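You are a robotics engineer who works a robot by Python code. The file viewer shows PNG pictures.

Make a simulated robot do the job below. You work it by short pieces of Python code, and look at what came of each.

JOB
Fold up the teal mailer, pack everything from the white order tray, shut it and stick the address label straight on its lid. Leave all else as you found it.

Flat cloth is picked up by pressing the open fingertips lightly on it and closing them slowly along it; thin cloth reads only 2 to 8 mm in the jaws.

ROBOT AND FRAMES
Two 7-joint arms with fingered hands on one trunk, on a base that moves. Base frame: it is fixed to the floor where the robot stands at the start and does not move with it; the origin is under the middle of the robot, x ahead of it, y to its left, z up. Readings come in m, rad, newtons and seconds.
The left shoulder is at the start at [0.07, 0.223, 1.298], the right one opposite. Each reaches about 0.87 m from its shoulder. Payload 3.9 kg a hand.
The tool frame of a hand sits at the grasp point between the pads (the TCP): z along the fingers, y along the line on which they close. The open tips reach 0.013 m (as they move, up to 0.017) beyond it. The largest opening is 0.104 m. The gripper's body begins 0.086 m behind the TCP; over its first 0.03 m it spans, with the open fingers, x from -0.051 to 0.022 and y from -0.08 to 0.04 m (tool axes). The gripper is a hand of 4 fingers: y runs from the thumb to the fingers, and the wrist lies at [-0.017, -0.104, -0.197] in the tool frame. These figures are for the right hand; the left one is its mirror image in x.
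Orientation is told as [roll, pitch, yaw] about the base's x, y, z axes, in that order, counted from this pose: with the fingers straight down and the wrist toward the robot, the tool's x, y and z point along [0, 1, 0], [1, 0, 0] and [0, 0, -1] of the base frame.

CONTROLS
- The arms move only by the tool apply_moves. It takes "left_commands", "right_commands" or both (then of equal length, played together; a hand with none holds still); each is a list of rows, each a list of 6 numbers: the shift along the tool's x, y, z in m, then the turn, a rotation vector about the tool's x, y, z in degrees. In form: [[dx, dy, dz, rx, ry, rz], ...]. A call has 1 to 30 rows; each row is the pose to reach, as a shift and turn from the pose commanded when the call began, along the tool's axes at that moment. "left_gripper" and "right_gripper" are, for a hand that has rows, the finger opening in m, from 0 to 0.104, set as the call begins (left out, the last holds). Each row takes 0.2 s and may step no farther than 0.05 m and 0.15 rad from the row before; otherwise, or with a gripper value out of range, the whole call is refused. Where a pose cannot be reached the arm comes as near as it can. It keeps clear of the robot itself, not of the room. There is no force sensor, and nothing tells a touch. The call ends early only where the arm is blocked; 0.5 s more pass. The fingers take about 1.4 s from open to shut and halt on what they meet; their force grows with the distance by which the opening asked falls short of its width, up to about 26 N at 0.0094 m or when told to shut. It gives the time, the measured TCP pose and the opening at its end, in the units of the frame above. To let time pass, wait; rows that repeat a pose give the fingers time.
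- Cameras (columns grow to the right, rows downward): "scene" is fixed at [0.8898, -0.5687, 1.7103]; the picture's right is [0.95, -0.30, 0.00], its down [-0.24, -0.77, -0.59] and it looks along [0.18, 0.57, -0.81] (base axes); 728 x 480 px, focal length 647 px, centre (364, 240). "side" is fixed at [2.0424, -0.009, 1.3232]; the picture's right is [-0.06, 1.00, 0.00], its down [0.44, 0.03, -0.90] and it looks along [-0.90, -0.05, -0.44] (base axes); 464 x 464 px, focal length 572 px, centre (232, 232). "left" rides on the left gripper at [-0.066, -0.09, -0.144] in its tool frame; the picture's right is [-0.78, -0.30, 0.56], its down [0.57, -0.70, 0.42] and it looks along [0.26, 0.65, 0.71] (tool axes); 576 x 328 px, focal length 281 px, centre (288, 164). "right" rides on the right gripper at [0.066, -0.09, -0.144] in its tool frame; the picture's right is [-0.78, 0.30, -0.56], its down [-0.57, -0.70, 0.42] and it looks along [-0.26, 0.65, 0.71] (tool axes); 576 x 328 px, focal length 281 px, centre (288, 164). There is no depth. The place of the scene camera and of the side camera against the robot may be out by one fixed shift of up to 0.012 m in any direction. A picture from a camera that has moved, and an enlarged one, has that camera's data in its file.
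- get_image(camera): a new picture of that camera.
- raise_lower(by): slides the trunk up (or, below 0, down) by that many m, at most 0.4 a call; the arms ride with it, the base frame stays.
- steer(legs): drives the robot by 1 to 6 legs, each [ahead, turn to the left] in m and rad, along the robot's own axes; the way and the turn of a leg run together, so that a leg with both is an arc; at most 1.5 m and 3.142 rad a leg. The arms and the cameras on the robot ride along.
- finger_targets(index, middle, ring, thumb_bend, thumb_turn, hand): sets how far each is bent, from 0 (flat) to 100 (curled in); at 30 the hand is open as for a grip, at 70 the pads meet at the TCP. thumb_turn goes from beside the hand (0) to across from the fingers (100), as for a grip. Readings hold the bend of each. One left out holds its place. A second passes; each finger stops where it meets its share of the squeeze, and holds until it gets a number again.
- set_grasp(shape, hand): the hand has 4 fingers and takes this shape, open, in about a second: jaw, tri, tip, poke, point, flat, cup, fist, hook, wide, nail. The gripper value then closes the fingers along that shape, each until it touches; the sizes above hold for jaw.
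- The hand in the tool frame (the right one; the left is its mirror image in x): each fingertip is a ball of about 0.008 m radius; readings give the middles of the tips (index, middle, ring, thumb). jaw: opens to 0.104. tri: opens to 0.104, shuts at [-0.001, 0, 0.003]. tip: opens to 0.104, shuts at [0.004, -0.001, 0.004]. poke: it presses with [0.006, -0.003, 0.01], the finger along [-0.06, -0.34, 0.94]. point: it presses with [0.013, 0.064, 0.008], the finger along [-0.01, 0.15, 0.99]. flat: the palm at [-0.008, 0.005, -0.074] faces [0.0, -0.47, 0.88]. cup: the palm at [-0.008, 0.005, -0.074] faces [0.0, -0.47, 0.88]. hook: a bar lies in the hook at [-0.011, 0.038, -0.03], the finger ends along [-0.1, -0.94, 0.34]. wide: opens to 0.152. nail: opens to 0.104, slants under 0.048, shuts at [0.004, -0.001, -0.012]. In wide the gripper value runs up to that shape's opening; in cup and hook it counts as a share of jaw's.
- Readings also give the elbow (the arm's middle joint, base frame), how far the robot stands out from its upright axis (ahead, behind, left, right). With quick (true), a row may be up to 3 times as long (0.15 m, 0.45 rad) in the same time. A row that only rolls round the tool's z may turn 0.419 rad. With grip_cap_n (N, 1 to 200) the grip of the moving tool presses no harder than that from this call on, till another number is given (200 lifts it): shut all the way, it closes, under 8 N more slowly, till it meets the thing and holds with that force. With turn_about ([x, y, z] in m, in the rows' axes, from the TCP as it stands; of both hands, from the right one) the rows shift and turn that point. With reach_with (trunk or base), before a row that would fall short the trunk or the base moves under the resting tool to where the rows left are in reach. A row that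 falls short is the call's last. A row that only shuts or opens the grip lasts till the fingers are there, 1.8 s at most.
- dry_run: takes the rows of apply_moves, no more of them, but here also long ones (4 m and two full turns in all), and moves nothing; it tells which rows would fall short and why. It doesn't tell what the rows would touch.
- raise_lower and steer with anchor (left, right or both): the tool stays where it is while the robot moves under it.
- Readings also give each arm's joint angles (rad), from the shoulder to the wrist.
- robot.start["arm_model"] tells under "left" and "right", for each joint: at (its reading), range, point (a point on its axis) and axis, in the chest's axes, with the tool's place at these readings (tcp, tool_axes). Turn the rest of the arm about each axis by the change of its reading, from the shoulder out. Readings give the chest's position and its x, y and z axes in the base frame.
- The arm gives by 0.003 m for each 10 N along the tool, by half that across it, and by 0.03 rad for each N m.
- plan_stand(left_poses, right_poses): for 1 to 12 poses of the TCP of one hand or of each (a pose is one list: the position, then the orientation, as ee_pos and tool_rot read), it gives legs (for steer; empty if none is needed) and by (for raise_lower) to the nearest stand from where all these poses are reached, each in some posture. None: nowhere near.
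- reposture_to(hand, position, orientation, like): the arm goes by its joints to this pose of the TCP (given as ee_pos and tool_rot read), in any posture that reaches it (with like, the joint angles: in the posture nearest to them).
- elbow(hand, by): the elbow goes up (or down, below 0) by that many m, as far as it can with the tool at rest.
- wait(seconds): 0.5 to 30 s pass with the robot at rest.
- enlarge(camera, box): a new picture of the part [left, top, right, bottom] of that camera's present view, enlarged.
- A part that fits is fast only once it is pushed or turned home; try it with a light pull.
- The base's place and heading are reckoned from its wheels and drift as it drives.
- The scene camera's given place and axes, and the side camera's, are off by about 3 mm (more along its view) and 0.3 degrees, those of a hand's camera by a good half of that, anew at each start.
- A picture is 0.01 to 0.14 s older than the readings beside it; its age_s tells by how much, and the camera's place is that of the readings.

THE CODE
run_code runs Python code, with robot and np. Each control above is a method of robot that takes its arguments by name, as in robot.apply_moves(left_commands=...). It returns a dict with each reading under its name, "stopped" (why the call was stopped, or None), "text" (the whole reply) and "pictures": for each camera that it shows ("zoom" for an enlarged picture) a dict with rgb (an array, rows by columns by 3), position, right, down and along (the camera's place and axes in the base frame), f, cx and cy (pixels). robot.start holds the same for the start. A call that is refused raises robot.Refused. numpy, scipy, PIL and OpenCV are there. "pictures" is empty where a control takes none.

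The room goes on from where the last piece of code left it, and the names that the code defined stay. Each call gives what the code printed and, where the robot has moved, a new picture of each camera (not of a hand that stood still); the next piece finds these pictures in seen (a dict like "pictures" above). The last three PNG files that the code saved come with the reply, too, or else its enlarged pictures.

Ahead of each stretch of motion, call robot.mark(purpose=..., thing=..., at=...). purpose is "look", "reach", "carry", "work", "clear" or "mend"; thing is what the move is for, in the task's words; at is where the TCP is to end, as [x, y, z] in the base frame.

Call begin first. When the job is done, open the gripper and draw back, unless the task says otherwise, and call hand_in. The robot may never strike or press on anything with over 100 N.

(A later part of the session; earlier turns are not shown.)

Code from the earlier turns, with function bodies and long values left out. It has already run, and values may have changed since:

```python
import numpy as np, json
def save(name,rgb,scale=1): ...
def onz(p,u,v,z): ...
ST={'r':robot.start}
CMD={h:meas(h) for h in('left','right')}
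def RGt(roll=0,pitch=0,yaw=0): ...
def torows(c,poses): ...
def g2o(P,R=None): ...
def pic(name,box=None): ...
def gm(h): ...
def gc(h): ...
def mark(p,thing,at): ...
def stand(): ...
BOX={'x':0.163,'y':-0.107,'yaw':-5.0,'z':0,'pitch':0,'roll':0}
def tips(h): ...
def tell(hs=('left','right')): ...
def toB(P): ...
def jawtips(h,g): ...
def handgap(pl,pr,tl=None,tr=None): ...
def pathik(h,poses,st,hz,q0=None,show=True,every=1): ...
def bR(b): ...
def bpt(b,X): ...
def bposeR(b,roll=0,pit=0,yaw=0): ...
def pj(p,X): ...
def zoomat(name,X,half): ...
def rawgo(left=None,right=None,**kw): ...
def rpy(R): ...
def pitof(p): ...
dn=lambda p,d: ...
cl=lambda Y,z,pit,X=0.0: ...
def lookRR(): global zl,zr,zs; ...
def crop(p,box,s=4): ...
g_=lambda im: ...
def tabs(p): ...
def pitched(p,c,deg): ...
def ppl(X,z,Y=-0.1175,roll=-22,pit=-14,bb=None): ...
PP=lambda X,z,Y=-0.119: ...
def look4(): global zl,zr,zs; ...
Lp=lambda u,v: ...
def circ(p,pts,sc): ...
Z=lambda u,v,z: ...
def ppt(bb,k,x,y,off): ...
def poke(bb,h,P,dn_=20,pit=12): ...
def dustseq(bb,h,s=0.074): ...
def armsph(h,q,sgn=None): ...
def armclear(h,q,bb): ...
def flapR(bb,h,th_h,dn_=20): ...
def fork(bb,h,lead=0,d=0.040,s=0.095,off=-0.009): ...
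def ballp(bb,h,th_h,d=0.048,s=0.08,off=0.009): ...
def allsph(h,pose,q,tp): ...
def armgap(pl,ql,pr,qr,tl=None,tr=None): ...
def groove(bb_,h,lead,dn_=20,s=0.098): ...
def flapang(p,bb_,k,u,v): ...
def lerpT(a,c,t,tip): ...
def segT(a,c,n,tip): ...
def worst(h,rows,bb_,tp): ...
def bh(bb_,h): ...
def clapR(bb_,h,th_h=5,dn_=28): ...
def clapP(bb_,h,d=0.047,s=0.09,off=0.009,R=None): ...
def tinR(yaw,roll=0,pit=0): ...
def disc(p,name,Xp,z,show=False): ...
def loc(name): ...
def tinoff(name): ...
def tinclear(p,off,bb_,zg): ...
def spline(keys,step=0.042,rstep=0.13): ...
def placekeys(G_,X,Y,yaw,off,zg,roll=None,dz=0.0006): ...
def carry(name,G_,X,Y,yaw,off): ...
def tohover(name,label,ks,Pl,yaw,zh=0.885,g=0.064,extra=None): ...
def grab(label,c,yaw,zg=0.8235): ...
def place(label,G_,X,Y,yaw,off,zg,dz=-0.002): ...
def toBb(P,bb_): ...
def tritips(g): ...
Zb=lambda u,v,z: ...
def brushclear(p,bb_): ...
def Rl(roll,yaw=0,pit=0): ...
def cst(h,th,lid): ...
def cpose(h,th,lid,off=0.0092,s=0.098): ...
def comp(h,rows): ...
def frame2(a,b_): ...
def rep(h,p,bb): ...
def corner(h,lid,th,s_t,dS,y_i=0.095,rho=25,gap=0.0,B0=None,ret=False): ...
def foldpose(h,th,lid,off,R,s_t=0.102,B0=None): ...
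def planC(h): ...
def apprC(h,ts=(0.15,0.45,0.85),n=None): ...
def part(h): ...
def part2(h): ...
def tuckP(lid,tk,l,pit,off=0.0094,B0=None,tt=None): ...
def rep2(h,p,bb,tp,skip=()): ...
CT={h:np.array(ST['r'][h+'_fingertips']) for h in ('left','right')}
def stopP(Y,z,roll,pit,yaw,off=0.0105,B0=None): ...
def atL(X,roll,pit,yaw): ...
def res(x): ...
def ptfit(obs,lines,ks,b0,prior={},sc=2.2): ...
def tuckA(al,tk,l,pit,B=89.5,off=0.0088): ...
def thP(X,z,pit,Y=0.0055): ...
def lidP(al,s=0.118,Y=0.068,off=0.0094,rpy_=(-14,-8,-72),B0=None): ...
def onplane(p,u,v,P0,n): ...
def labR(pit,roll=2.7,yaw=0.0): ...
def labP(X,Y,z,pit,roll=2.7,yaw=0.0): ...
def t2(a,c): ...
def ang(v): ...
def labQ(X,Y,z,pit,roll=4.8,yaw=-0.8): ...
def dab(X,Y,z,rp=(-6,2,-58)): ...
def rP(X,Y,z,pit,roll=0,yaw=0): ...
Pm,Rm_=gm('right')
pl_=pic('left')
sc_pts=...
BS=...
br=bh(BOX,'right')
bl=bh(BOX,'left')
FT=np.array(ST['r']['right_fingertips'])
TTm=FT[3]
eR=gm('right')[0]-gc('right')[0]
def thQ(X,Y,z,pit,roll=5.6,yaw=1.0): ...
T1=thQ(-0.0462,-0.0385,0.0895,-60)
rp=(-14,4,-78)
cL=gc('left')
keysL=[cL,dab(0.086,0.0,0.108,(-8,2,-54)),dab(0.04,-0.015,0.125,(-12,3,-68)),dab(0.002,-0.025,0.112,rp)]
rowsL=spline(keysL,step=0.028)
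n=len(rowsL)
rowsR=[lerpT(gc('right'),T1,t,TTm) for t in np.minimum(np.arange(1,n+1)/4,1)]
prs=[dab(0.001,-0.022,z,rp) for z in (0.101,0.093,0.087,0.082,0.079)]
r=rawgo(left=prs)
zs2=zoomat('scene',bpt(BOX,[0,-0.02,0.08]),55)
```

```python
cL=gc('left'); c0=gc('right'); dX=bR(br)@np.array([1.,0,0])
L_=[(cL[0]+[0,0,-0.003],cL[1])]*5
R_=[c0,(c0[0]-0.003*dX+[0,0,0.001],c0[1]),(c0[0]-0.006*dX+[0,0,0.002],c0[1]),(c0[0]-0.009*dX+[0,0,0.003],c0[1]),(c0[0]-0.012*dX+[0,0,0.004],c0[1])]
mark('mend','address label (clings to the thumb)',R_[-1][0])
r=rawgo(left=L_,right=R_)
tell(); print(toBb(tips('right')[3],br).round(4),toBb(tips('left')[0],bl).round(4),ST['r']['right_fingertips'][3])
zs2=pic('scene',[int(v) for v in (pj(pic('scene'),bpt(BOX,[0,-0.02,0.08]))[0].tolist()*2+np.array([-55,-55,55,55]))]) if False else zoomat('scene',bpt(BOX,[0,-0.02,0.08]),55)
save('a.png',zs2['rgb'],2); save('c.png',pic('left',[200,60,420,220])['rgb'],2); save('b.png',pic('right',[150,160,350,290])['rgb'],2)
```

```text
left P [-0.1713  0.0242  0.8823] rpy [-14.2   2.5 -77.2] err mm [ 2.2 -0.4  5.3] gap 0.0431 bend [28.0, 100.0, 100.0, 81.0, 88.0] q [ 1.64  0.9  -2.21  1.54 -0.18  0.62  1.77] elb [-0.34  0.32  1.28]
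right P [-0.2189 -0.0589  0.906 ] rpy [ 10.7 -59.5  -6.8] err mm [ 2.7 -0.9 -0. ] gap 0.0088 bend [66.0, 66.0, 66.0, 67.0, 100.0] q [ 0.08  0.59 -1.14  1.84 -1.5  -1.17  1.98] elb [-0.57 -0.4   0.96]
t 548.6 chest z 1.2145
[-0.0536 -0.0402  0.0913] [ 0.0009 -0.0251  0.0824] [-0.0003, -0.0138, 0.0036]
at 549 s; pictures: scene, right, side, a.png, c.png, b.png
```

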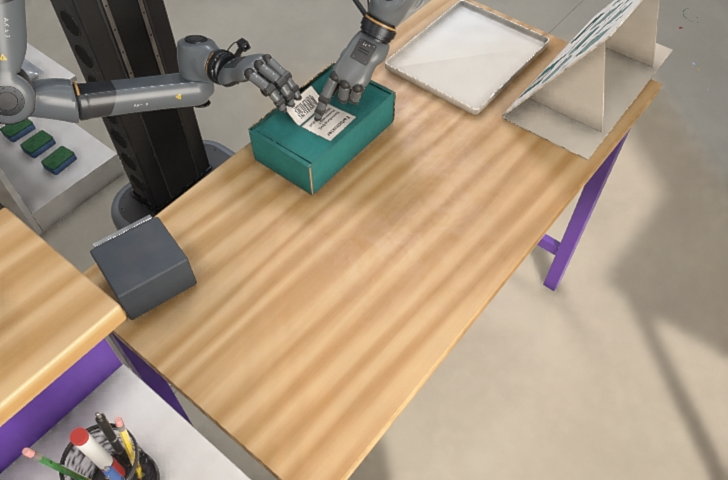

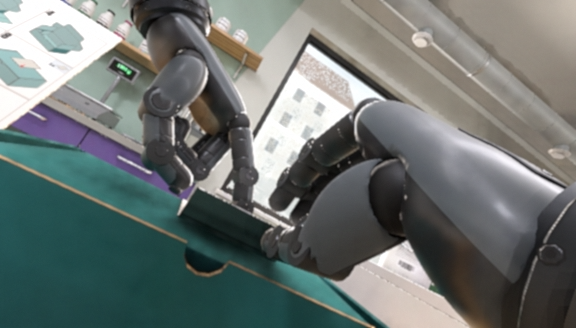

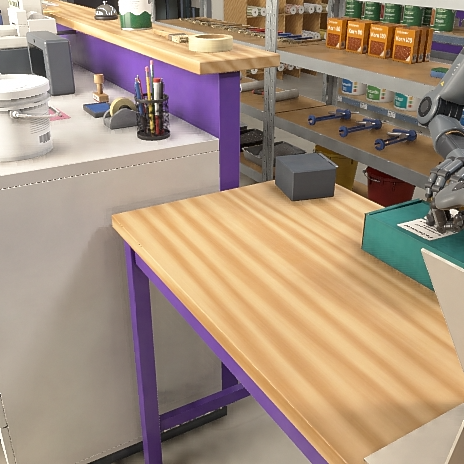

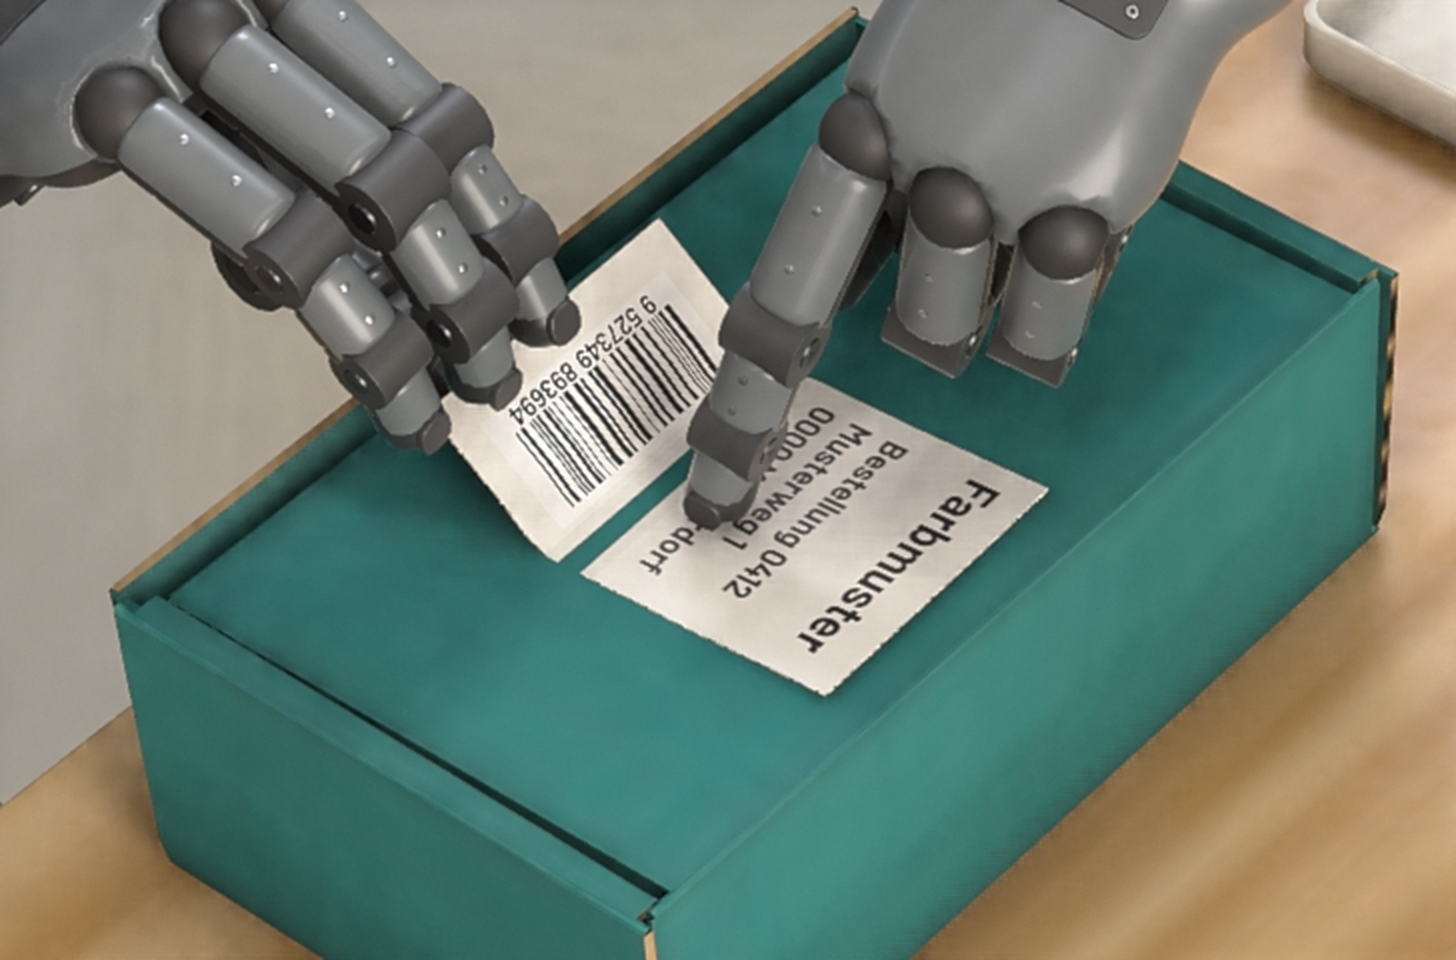

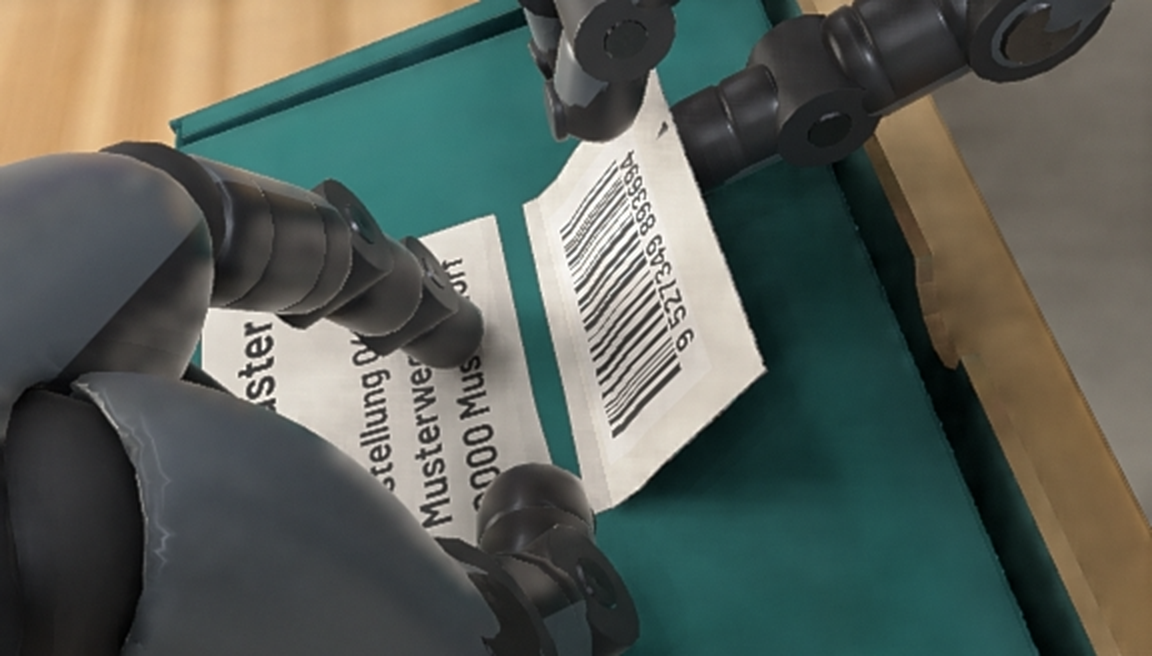

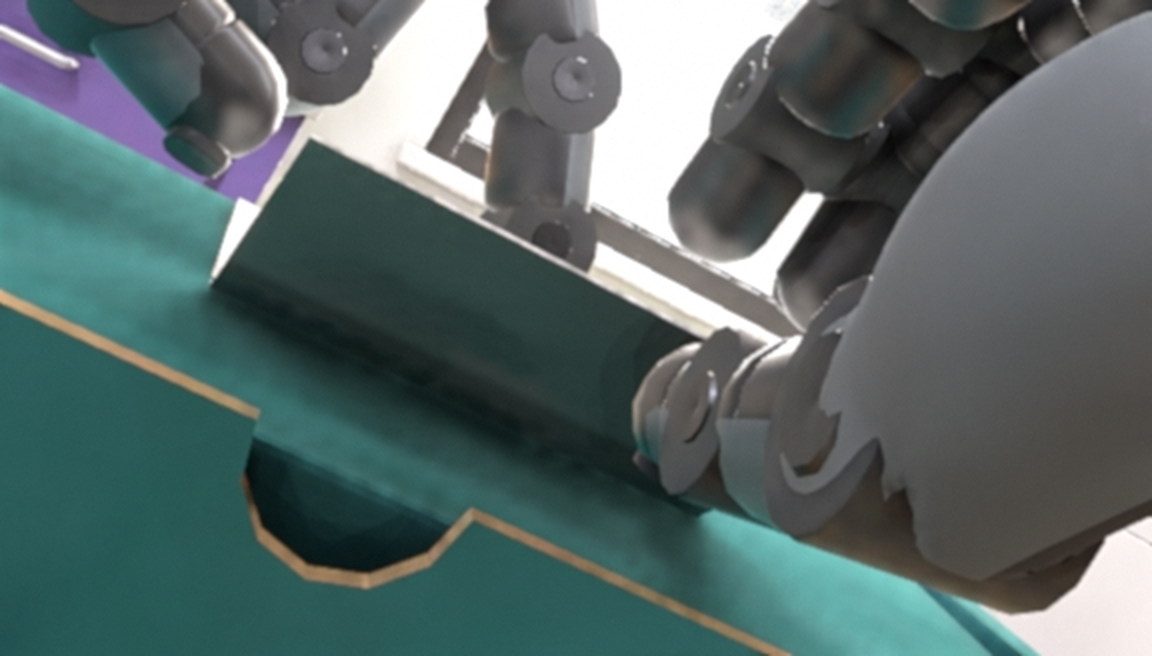

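```python
cL=gc('left'); c0=gc('right'); TTm=np.array([0.0,-0.0145,0.0025])
th0=c0[0]+c0[1]@TTm
R_=[]
for dx,dz,pit in ((0.003,0.001,-55),(0.007,0.002,-50),(0.011,0.003,-46),(0.016,0.004,-43)):
    R=labR(pit,4.0,1.0); R_.append((th0-dx*dX+[0,0,dz]-R@TTm,R))
L_=[(cL[0]+[0.001,0,-0.002],cL[1])]*4
print([handgap(gm('left'),p,CT['left'],FT)[0] for p in R_])
mark('mend','address label (clings to the thumb)',R_[-1][0])
r=rawgo(left=L_,right=R_)
tell(); print(toBb(tips('right')[3],br).round(4),toBb(tips('left')[0],bl).round(4),ST['r']['right_fingertips'][3])
zs2=zoomat('scene',bpt(BOX,[0,-0.02,0.08]),55)
save('a.png',zs2['rgb'],2); save('c.png',pic('left',[200,60,420,220])['rgb'],2); save('b.png',pic('right',[150,160,350,290])['rgb'],2)
```

```text
[0.034, 0.036, 0.038, 0.042]
left P [-0.1727  0.0235  0.8809] rpy [-14.2   2.2 -77. ] err mm [-0.2 -1.1  5.9] gap 0.044 bend [27.0, 100.0, 100.0, 81.0, 88.0] q [ 1.63  0.9  -2.21  1.53 -0.18  0.62  1.76] elb [-0.34  0.32  1.27]
right P [-0.2329 -0.0577  0.9094] rpy [  5.3 -43.   -1.4] err mm [ 0.9 -0.   1.4] gap 0.0111 bend [66.0, 66.0, 66.0, 66.0, 100.0] q [ 0.    0.57 -1.09  2.06 -1.14 -1.11  1.58] elb [-0.59 -0.39  0.95]
t 550.4 chest z 1.2131
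[-0.0714 -0.0392  0.0964] [ 0.0005 -0.0272  0.0829] [-0.0003, -0.0138, 0.0036]
at 550 s; pictures: scene, right, side, a.png, c.png, b.png
```

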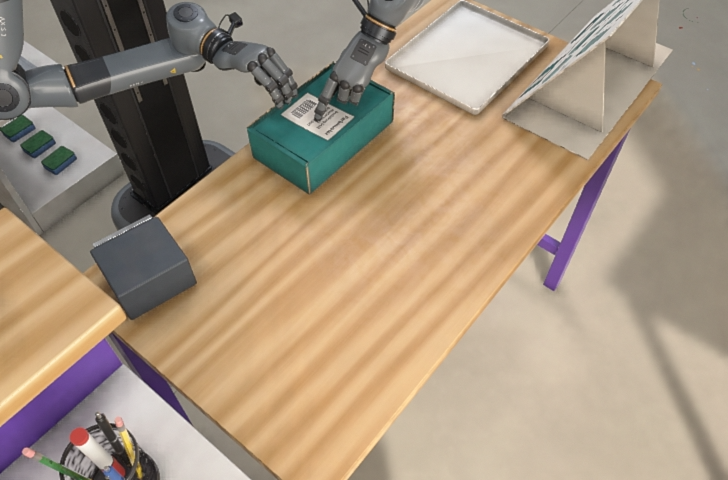

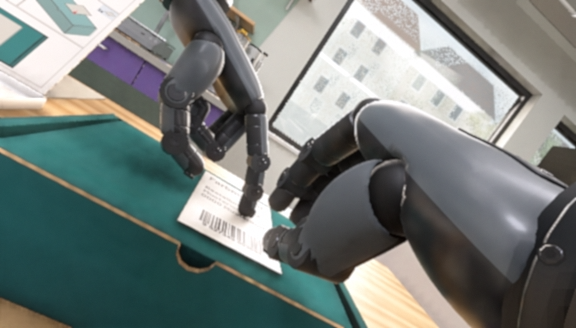

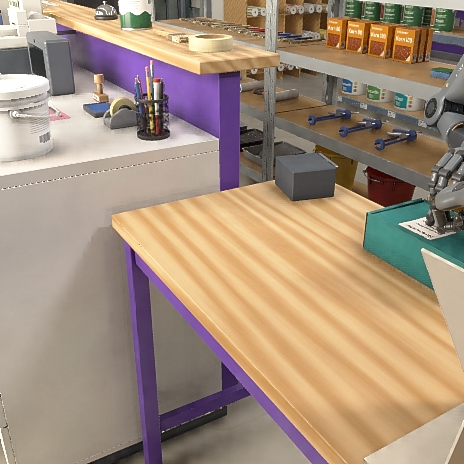

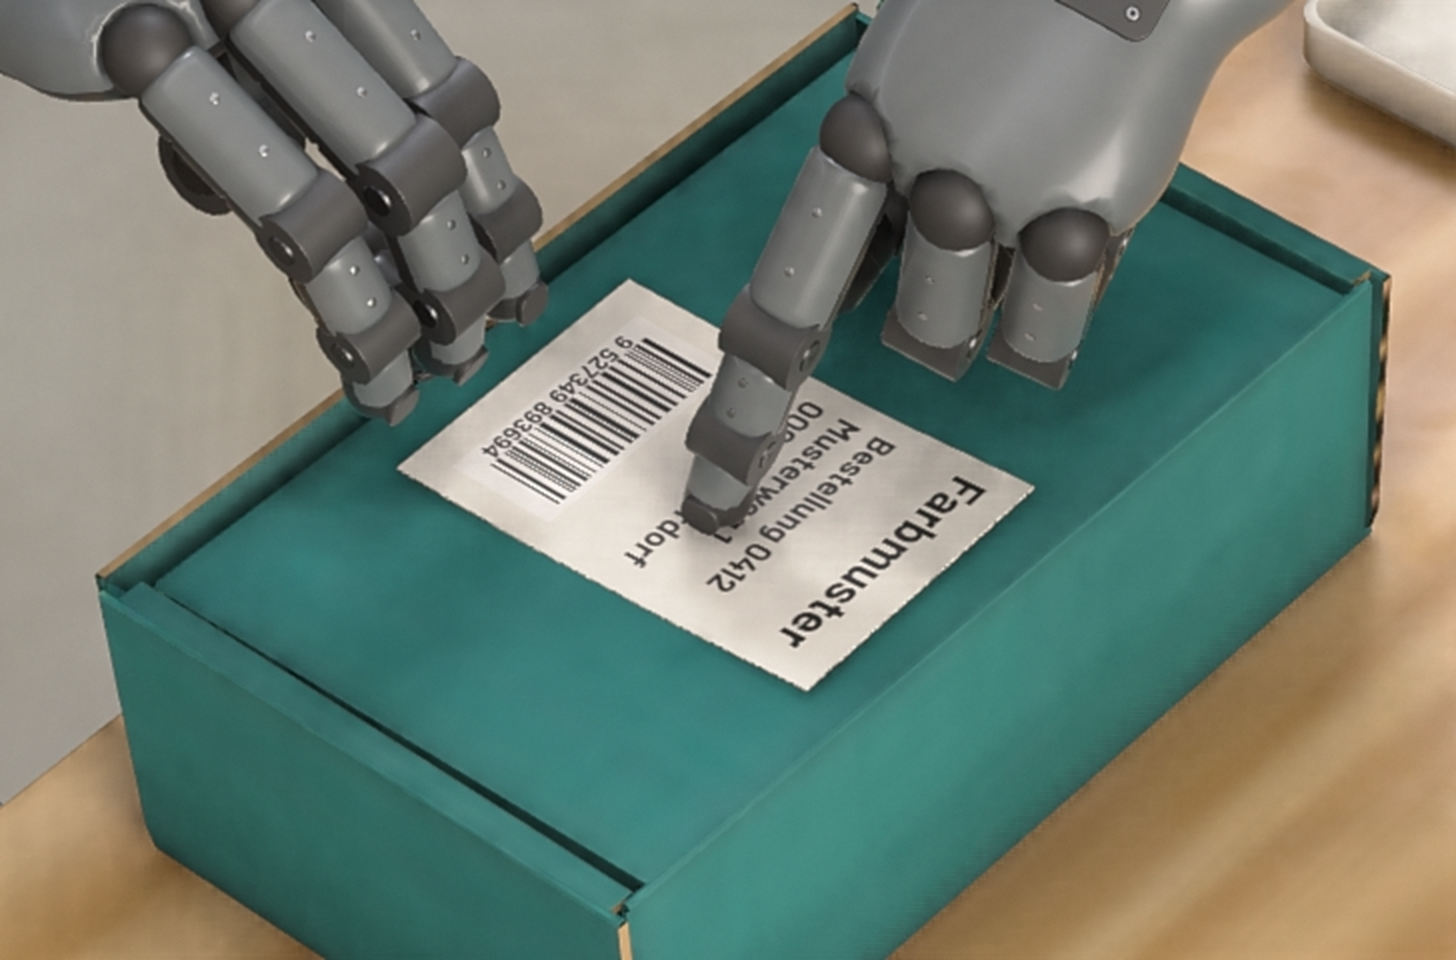

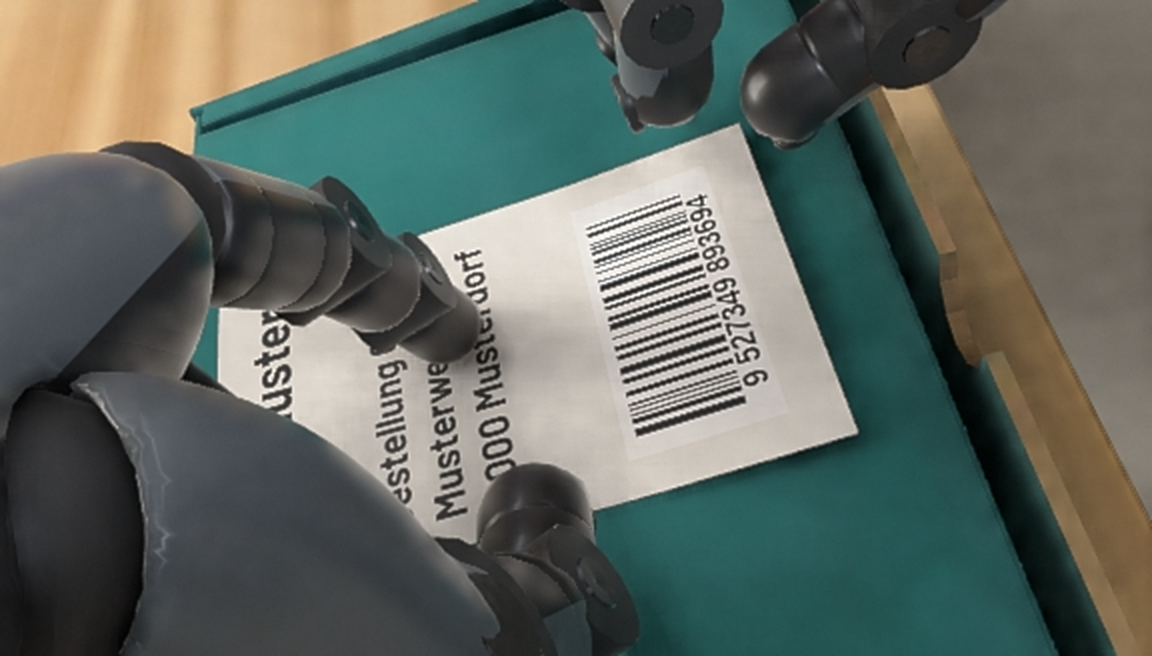

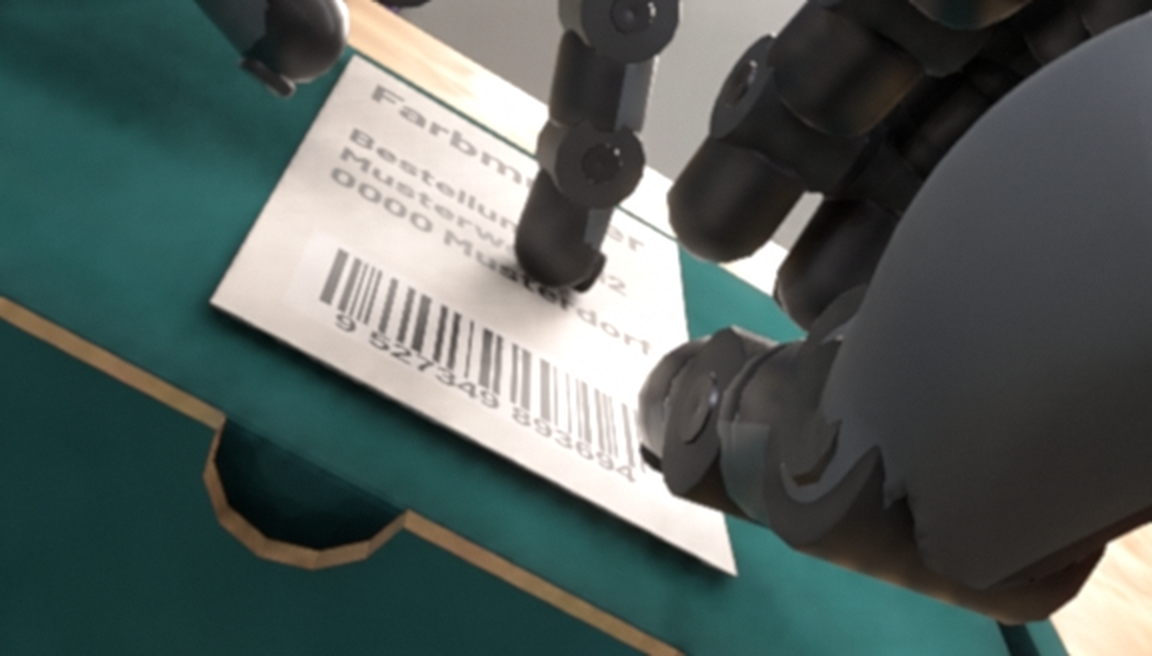

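```python
sc_pts=[('F',-0.148,-0.122,(98,577)),('F',-0.148,0.122,(852,4)),('B',0.148,0.122,(1380,277)),('B',0.148,-0.122,(623,917))]
BS=ptfit([(zs2,k,a,c,0.0007,uv) for k,a,c,uv in sc_pts],[],['x','y','yaw','F'],BOX,{'F':(86.5,3)},sc=2)
BOX.update(x=BS['x'],y=BS['y'],yaw=BS['yaw']); br=bh(BOX,'right'); bl=bh(BOX,'left')
LQ={nm:toB(onz(zs2,uv[0]/2,uv[1]/2,z)) for nm,uv,z in (('fl',(1035,489),0.880),('fr',(807,691),0.880),('nr',(397,468),0.877),('nl',(630,279),0.877))}
for k in LQ: print(k,LQ[k].round(4))
print('angles',ang(LQ['fl']-LQ['fr'])-90,ang(LQ['nl']-LQ['nr'])-90,ang(LQ['fl']-LQ['nl']),ang(LQ['fr']-LQ['nr']))
LCX=np.mean([v[0] for v in LQ.values()]); LCY=np.mean([v[1] for v in LQ.values()]); print(LCX,LCY)
JO=jawtips('right',0.104); hz=ST['r']['chest position'][2]
def prs3(X,z,pit=7,roll=3.7):
    R=bposeR(br,roll,pit,0); return (bpt(br,[X,LCY,z])-R@((JO[0]+JO[2])/2),R)
p=prs3(0.04,0.086); print([toBb(p[0]+p[1]@t,br).round(4) for t in JO])
c0=gc('right'); cL=gc('left')
keysR=[c0,(c0[0]+[-0.004,0.004,0.022],labR(-30,4,1)),prs3(0.015,0.125,-6),prs3(LCX+0.039,0.104)]
rowsR=spline(keysR,step=0.03,rstep=0.11); print(len(rowsR),worst('right',rowsR,br,JO))
PKL=(np.array([-0.16,0.24,1.0]),RGt(0,-5,-5))
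keysL=[cL,(cL[0]+[0,0.004,0.03],cL[1]),(np.array([-0.175,0.11,0.955]),RGt(-10,-12,-55)),(np.array([-0.17,0.19,0.985]),RGt(-4,-18,-28)),PKL]
rowsL=spline(keysL); print(len(rowsL)); oL=pathik('left',rowsL,stand(),hz,every=2)
rowsR2=[c0]*2+rowsR; n=max(len(rowsL),len(rowsR2)); rowsR2+=[rowsR2[-1]]*(n-len(rowsR2)); rowsL+=[rowsL[-1]]*(n-len(rowsL))
print([handgap(a,c,CT['left'],jawtips('right',min(0.104,0.012+0.016*(i+1))))[0] for i,(a,c) in enumerate(zip(rowsL,rowsR2))])
r=robot.dry_run(left_commands=torows(CMD['left'],[g2o(*w) for w in rowsL]),right_commands=torows(CMD['right'],[g2o(*w) for w in rowsR2])); print(r['text'][:300])
```

```text
{'x': -0.1745, 'y': -0.0194, 'yaw': -0.5559, 'F': 85.7696}
[-3.  2.  4. -1. -5.  4.  4. -4. -2.]
fl [0.0588 0.0224 0.079 ]
fr [ 0.0611 -0.0536  0.079 ]
nr [-0.0535 -0.0566  0.076 ]
nl [-0.0556  0.0197  0.076 ]
angles 1.6763083149173212 1.5779399669108898 1.3730691845331715 1.540988574224122
0.002699767960358727 -0.017023014928386503
[array([0.0395, 0.0065, 0.0861]), array([ 0.0402, -0.0164,  0.0835]), array([ 0.0405, -0.0406,  0.0859]), array([-0.0785, -0.0056,  0.1018])]
9 [(0.021, 'F'), (0.03, 'F'), (0.035, 'F'), (0.037, 'F'), (0.038, 'F'), (0.038, 'F'), (0.033, 'lid'), (0.025, 'lid'), (0.015, 'lid')]
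14
l 0 [-0.172  0.03   0.908] e 0.0000 q [ 1.67  0.97 -2.16  1.59 -0.31  0.64  1.91] mg 0.41(3) elb [-0.35  0.33  1.29] wr [-0.13  0.14  1.1 ]
l 2 [-0.174  0.064  0.936] e 0.0000 q [ 1.59  1.24 -2.07  1.78 -0.36  0.5   1.92] mg 0.50(3) elb [-0.4   0.39  1.29] wr [-0.17  0.19  1.12]
l 4 [-0.175  0.108  0.954] e 0.0000 q [ 1.41  1.49 -1.92  1.93 -0.31  0.38  1.82] mg 0.58(4) elb [-0.46  0.44  1.28] wr [-0.21  0.25  1.12]
l 6 [-0.174  0.145  0.969] e 0.0000 q [ 1.35  1.66 -1.88  2.06 -0.34  0.2   1.87] mg 0.45(4) elb [-0.51  0.45  1.28] wr [-0.25  0.28  1.13]
l 8 [-0.171  0.179  0.981] e 0.0000 q [ 1.27  1.79 -1.83  2.17 -0.35  0.01  1.92] mg 0.34(4) elb [-0.54  0.46  1.29] wr [-0.29  0.29  1.14]
l 10 [-0.168  0.207  0.99 ] e 0.0000 q [ 1.46  1.85 -1.99  2.35  0.26 -0.28  1.42] mg 0.17(4) elb [-0.56  0.46  1.3 ] wr [-0.3   0.29  1.15]
l 12 [-0.163  0.23   0.997] e 0.0000 q [ 1.49  1.85 -1.91  2.4   0.59 -0.55  1.28] mg 0.11(4) elb [-0.56  0.46  1.3 ] wr [-0.29  0.27  1.18]
l 13 [-0.16  0.24  1.  ] e 0.0000 q [ 1.5   1.82 -1.87  2.4   0.69 -0.69  1.29] mg 0.12(4) elb [-0.55  0.46  1.31] wr [-0.28  0.27  1.19]
[0.035, 0.039, 0.051, 0.068, 0.085, 0.097, 0.11, 0.124, 0.139, 0.138, 0.139, 0.135, 0.13, 0.126]
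every row is in reach
left fingertips at the last pose, as now bent (base frame): [[1.364, 0.401, 1.007], [1.344, 0.48, 1.055], [1.359, 0.493, 1.059], [1.328, 0.448, 1.012]]
right fingertips at the last pose, as now bent (base frame): [[1.12, 0.327, 0.91], [1.105, 0.315, 0.909], [1.089, 0.303, 0.91]
at 550 s; pictures: scene, side
```

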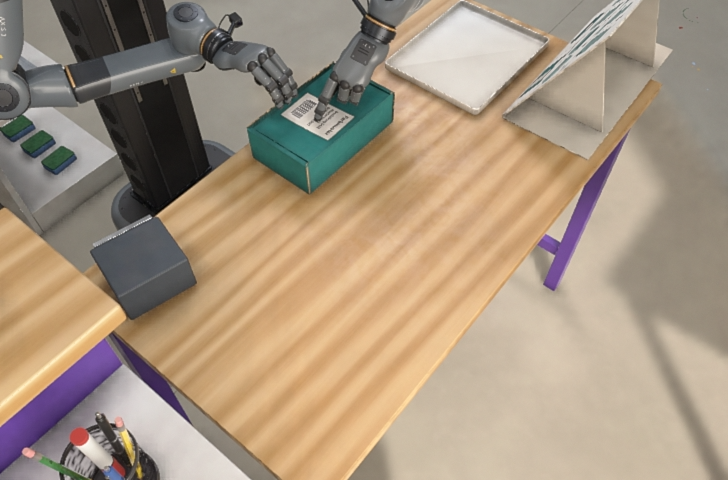

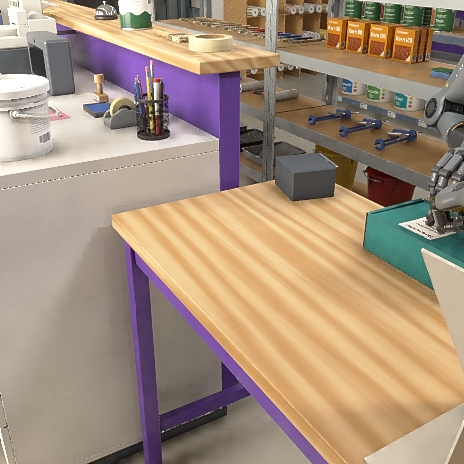

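```python
keysR=[c0,(c0[0]+[-0.006,0.0,0.03],labR(-36,4,1)),prs3(0.005,0.135,-10),prs3(LCX+0.039,0.104)]
rowsR=spline(keysR,step=0.03,rstep=0.11)
PKL=(np.array([-0.10,0.26,0.99]),RGt(0,-5,-5))
keysL=[cL,(cL[0]+[0.002,0.008,0.03],cL[1]),(np.array([-0.165,0.12,0.955]),RGt(-10,-12,-55)),(np.array([-0.135,0.205,0.98]),RGt(-4,-22,-26)),PKL]
rowsL=spline(keysL); n=max(len(rowsL),len(rowsR)); rowsR+=[rowsR[-1]]*(n-len(rowsR)); rowsL+=[rowsL[-1]]*(n-len(rowsL))
gs=[min(0.104,0.012+0.016*(i+1)) for i in range(n)]
print([handgap(a,c,CT['left'],jawtips('right',g))[0] for a,c,g in zip(rowsL,rowsR,gs)],[worst('right',[c],br,jawtips('right',g))[0][0] for c,g in zip(rowsR,gs)],min(worst('left',rowsL[2:],bl,CT['left'])))
r=robot.dry_run(left_commands=torows(CMD['left'],[g2o(*w) for w in rowsL]),right_commands=torows(CMD['right'],[g2o(*w) for w in rowsR])); print(r['text'][:40])
if 'every row' in r['text']:
    mark('reach','address label (press on)',rowsR[-1][0])
    r=rawgo(left=rowsL,right=rowsR,right_gripper=0.104)
    tell(); print([toBb(t,br).round(4) for t in tips('right')])
    zs2=zoomat('scene',bpt(BOX,[0,-0.02,0.08]),55); save('a.png',zs2['rgb'],2)
    zd2=zoomat('side',bpt(BOX,[0,-0.02,0.08]),40); save('b.png',zd2['rgb'],2); save('c.png',pic('right')['rgb'],2)
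```

```text
[0.048, 0.051, 0.057, 0.067, 0.078, 0.097, 0.118, 0.139, 0.151, 0.15, 0.147, 0.145, 0.146, 0.15] [0.034, 0.035, 0.035, 0.037, 0.041, 0.045, 0.036, 0.026, 0.015, 0.015, 0.015, 0.015, 0.015, 0.015] (0.058, 'lid')
every row is in reach
left fingertips at
left P [-0.0962  0.2608  0.9895] rpy [-0.5 -5.3 -5.2] err mm [ 3.8  0.8 -0.5] gap 0.0407 bend [30.0, 100.0, 100.0, 81.0, 88.0] q [ 1.08  1.64 -1.38  2.14  0.85 -0.68  1.1 ] elb [-0.51  0.45  1.27]
right P [-0.1929 -0.0265  0.9151] rpy [ 3.7  6.9 -0.5] err mm [ 1.7 -1.6  0.6] gap 0.1034 bend [31.0, 30.0, 30.0, 29.0, 98.0] q [ 0.4   0.21 -0.79  2.    0.05 -1.75  0.98] elb [-0.47 -0.29  0.96]
t 554.1 chest z 1.2148
[array([0.0422, 0.0042, 0.1046]), array([ 0.0436, -0.0178,  0.1017]), array([ 0.0436, -0.0413,  0.1046]), array([-0.0747, -0.0072,  0.1203])]
at 554 s; pictures: scene, right, left, side, a.png, b.png, c.png
```

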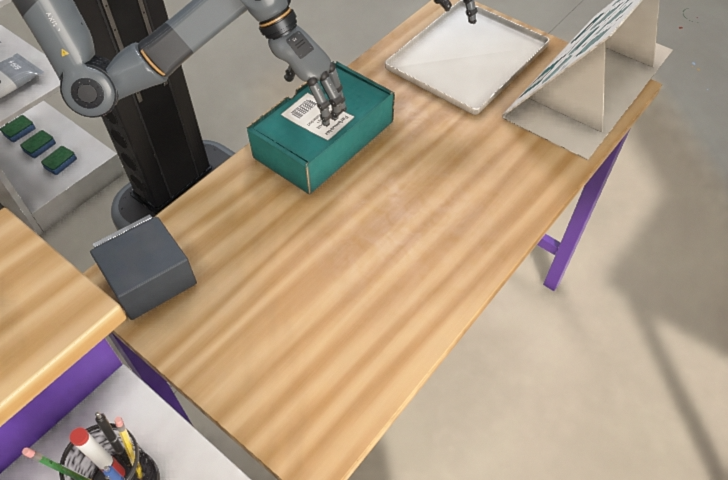

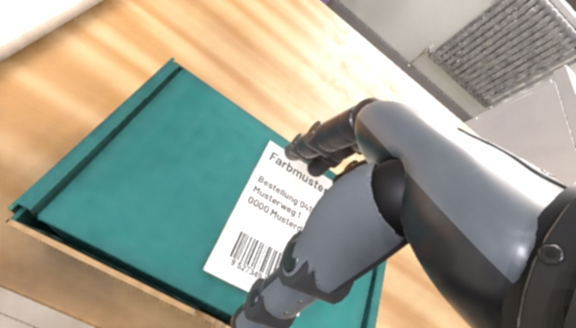

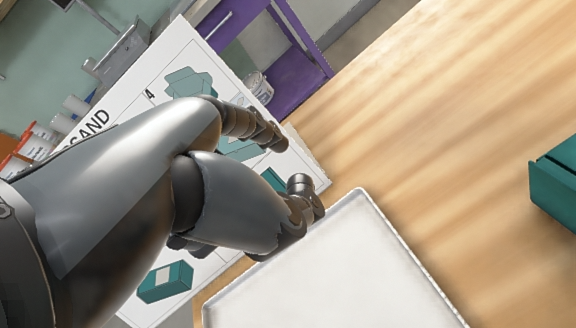

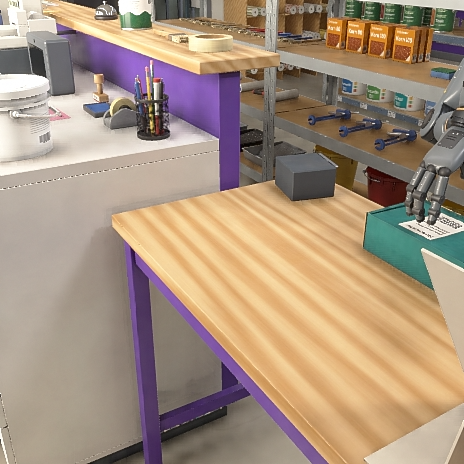

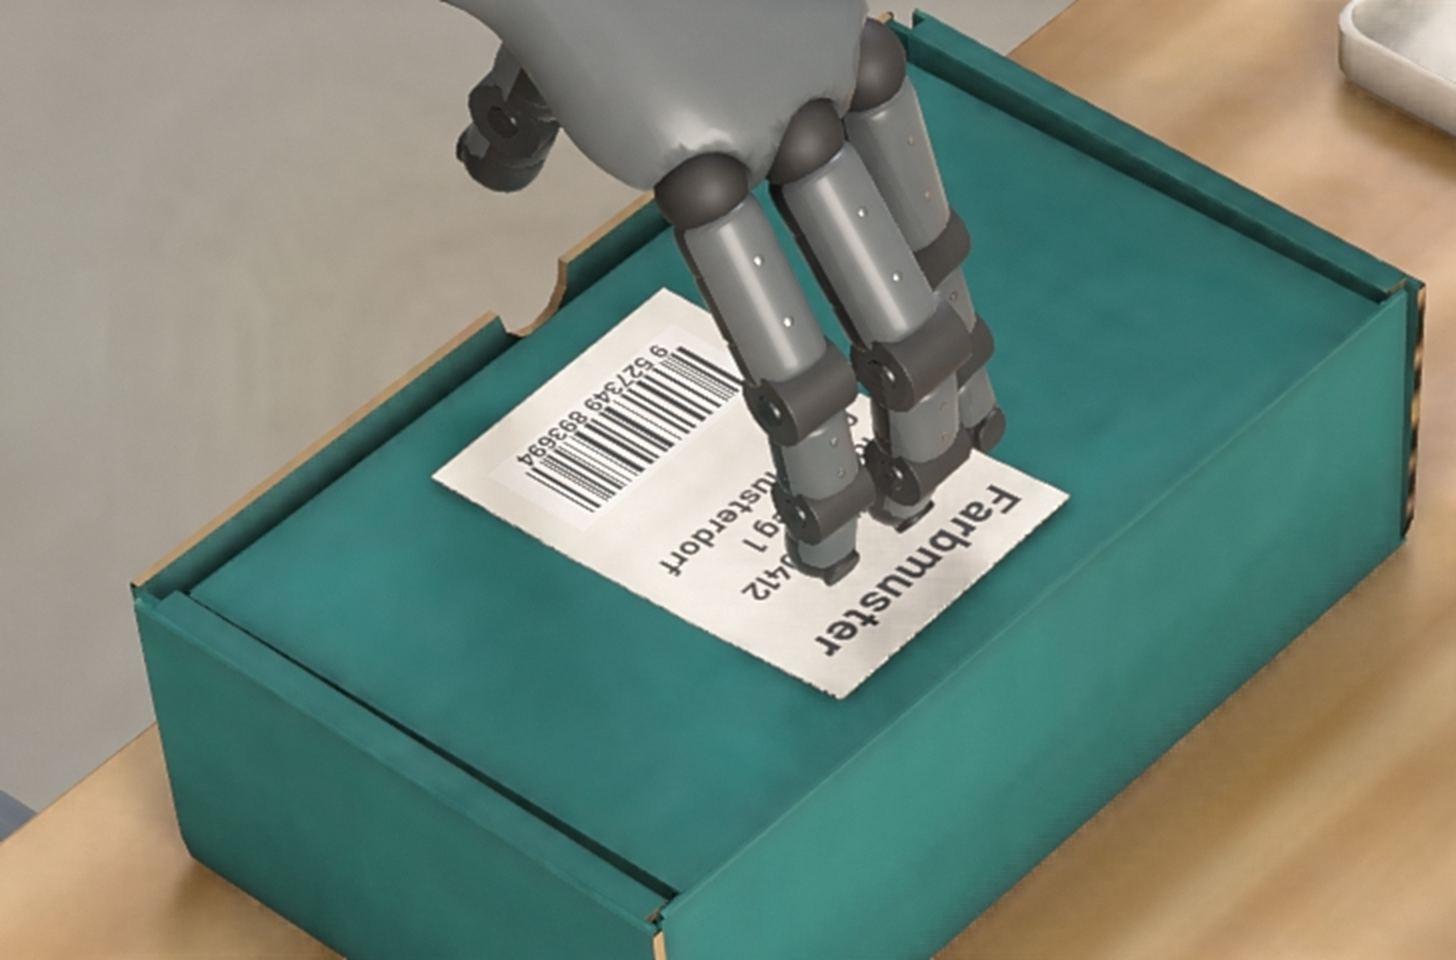

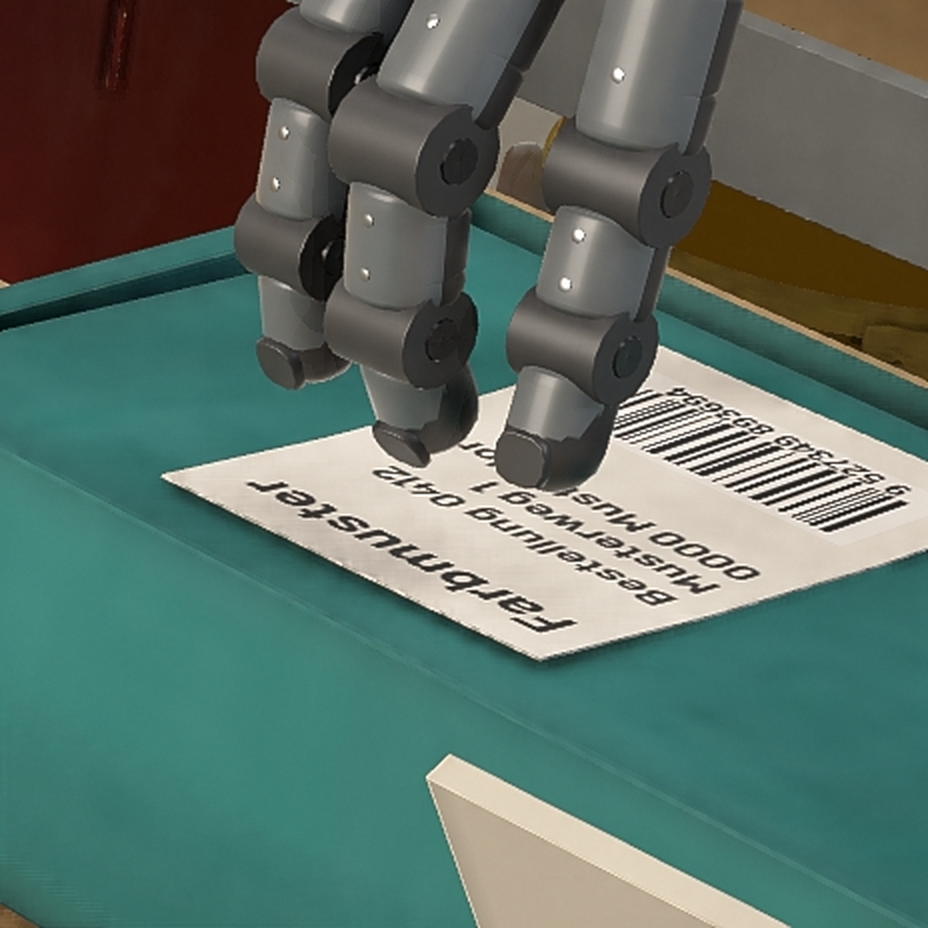

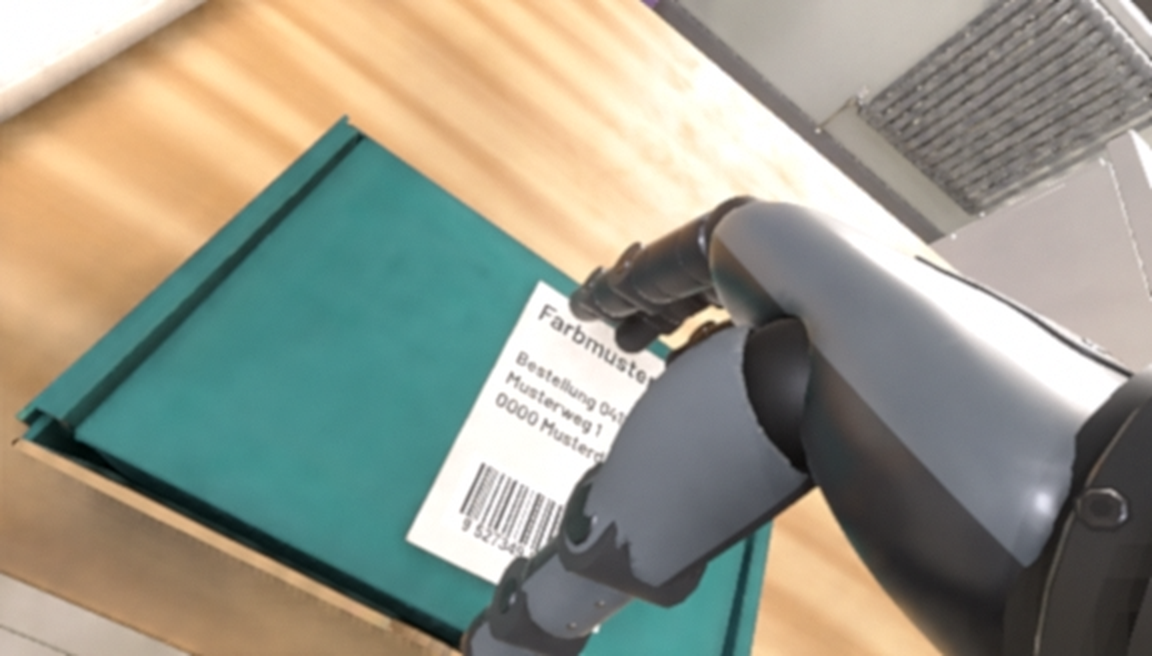

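```python
eR=gm('right')[0]-gc('right')[0]; FT=np.array(ST['r']['right_fingertips'])
def prs3(X,z,pit=7,roll=3.7):
    R=bposeR(br,roll,pit,0); return (bpt(br,[X,LCY,z])-R@((FT[0]+FT[2])/2)-eR,R)
rowsR=[prs3(LCX+0.040,z) for z in (0.094,0.087,0.081,0.077)]
mark('work','address label (press on)',rowsR[-1][0])
r=rawgo(right=rowsR)
tell(['right']); print([toBb(t,br).round(4) for t in tips('right')])
zs2=zoomat('scene',bpt(BOX,[0,-0.02,0.08]),40); save('a.png',zs2['rgb'],1.7)
zd2=zoomat('side',bpt(BOX,[0,-0.02,0.08]),40); save('b.png',zd2['rgb'],2)
```

```text
right P [-0.1914 -0.024   0.8958] rpy [ 3.5  5.1 -0.7] err mm [ 3.4 -0.7  8.9] gap 0.1022 bend [31.0, 31.0, 30.0, 29.0, 98.0] q [ 0.37  0.22 -0.83  1.97  0.   -1.67  1.  ] elb [-0.48 -0.3   0.95]
t 555.2 chest z 1.2142
[array([0.044 , 0.0065, 0.0871]), array([ 0.0449, -0.0157,  0.0861]), array([ 0.0452, -0.039 ,  0.0873]), array([-0.0734, -0.0045,  0.0991])]
at 555 s; pictures: scene, right, side, a.png, b.png
```

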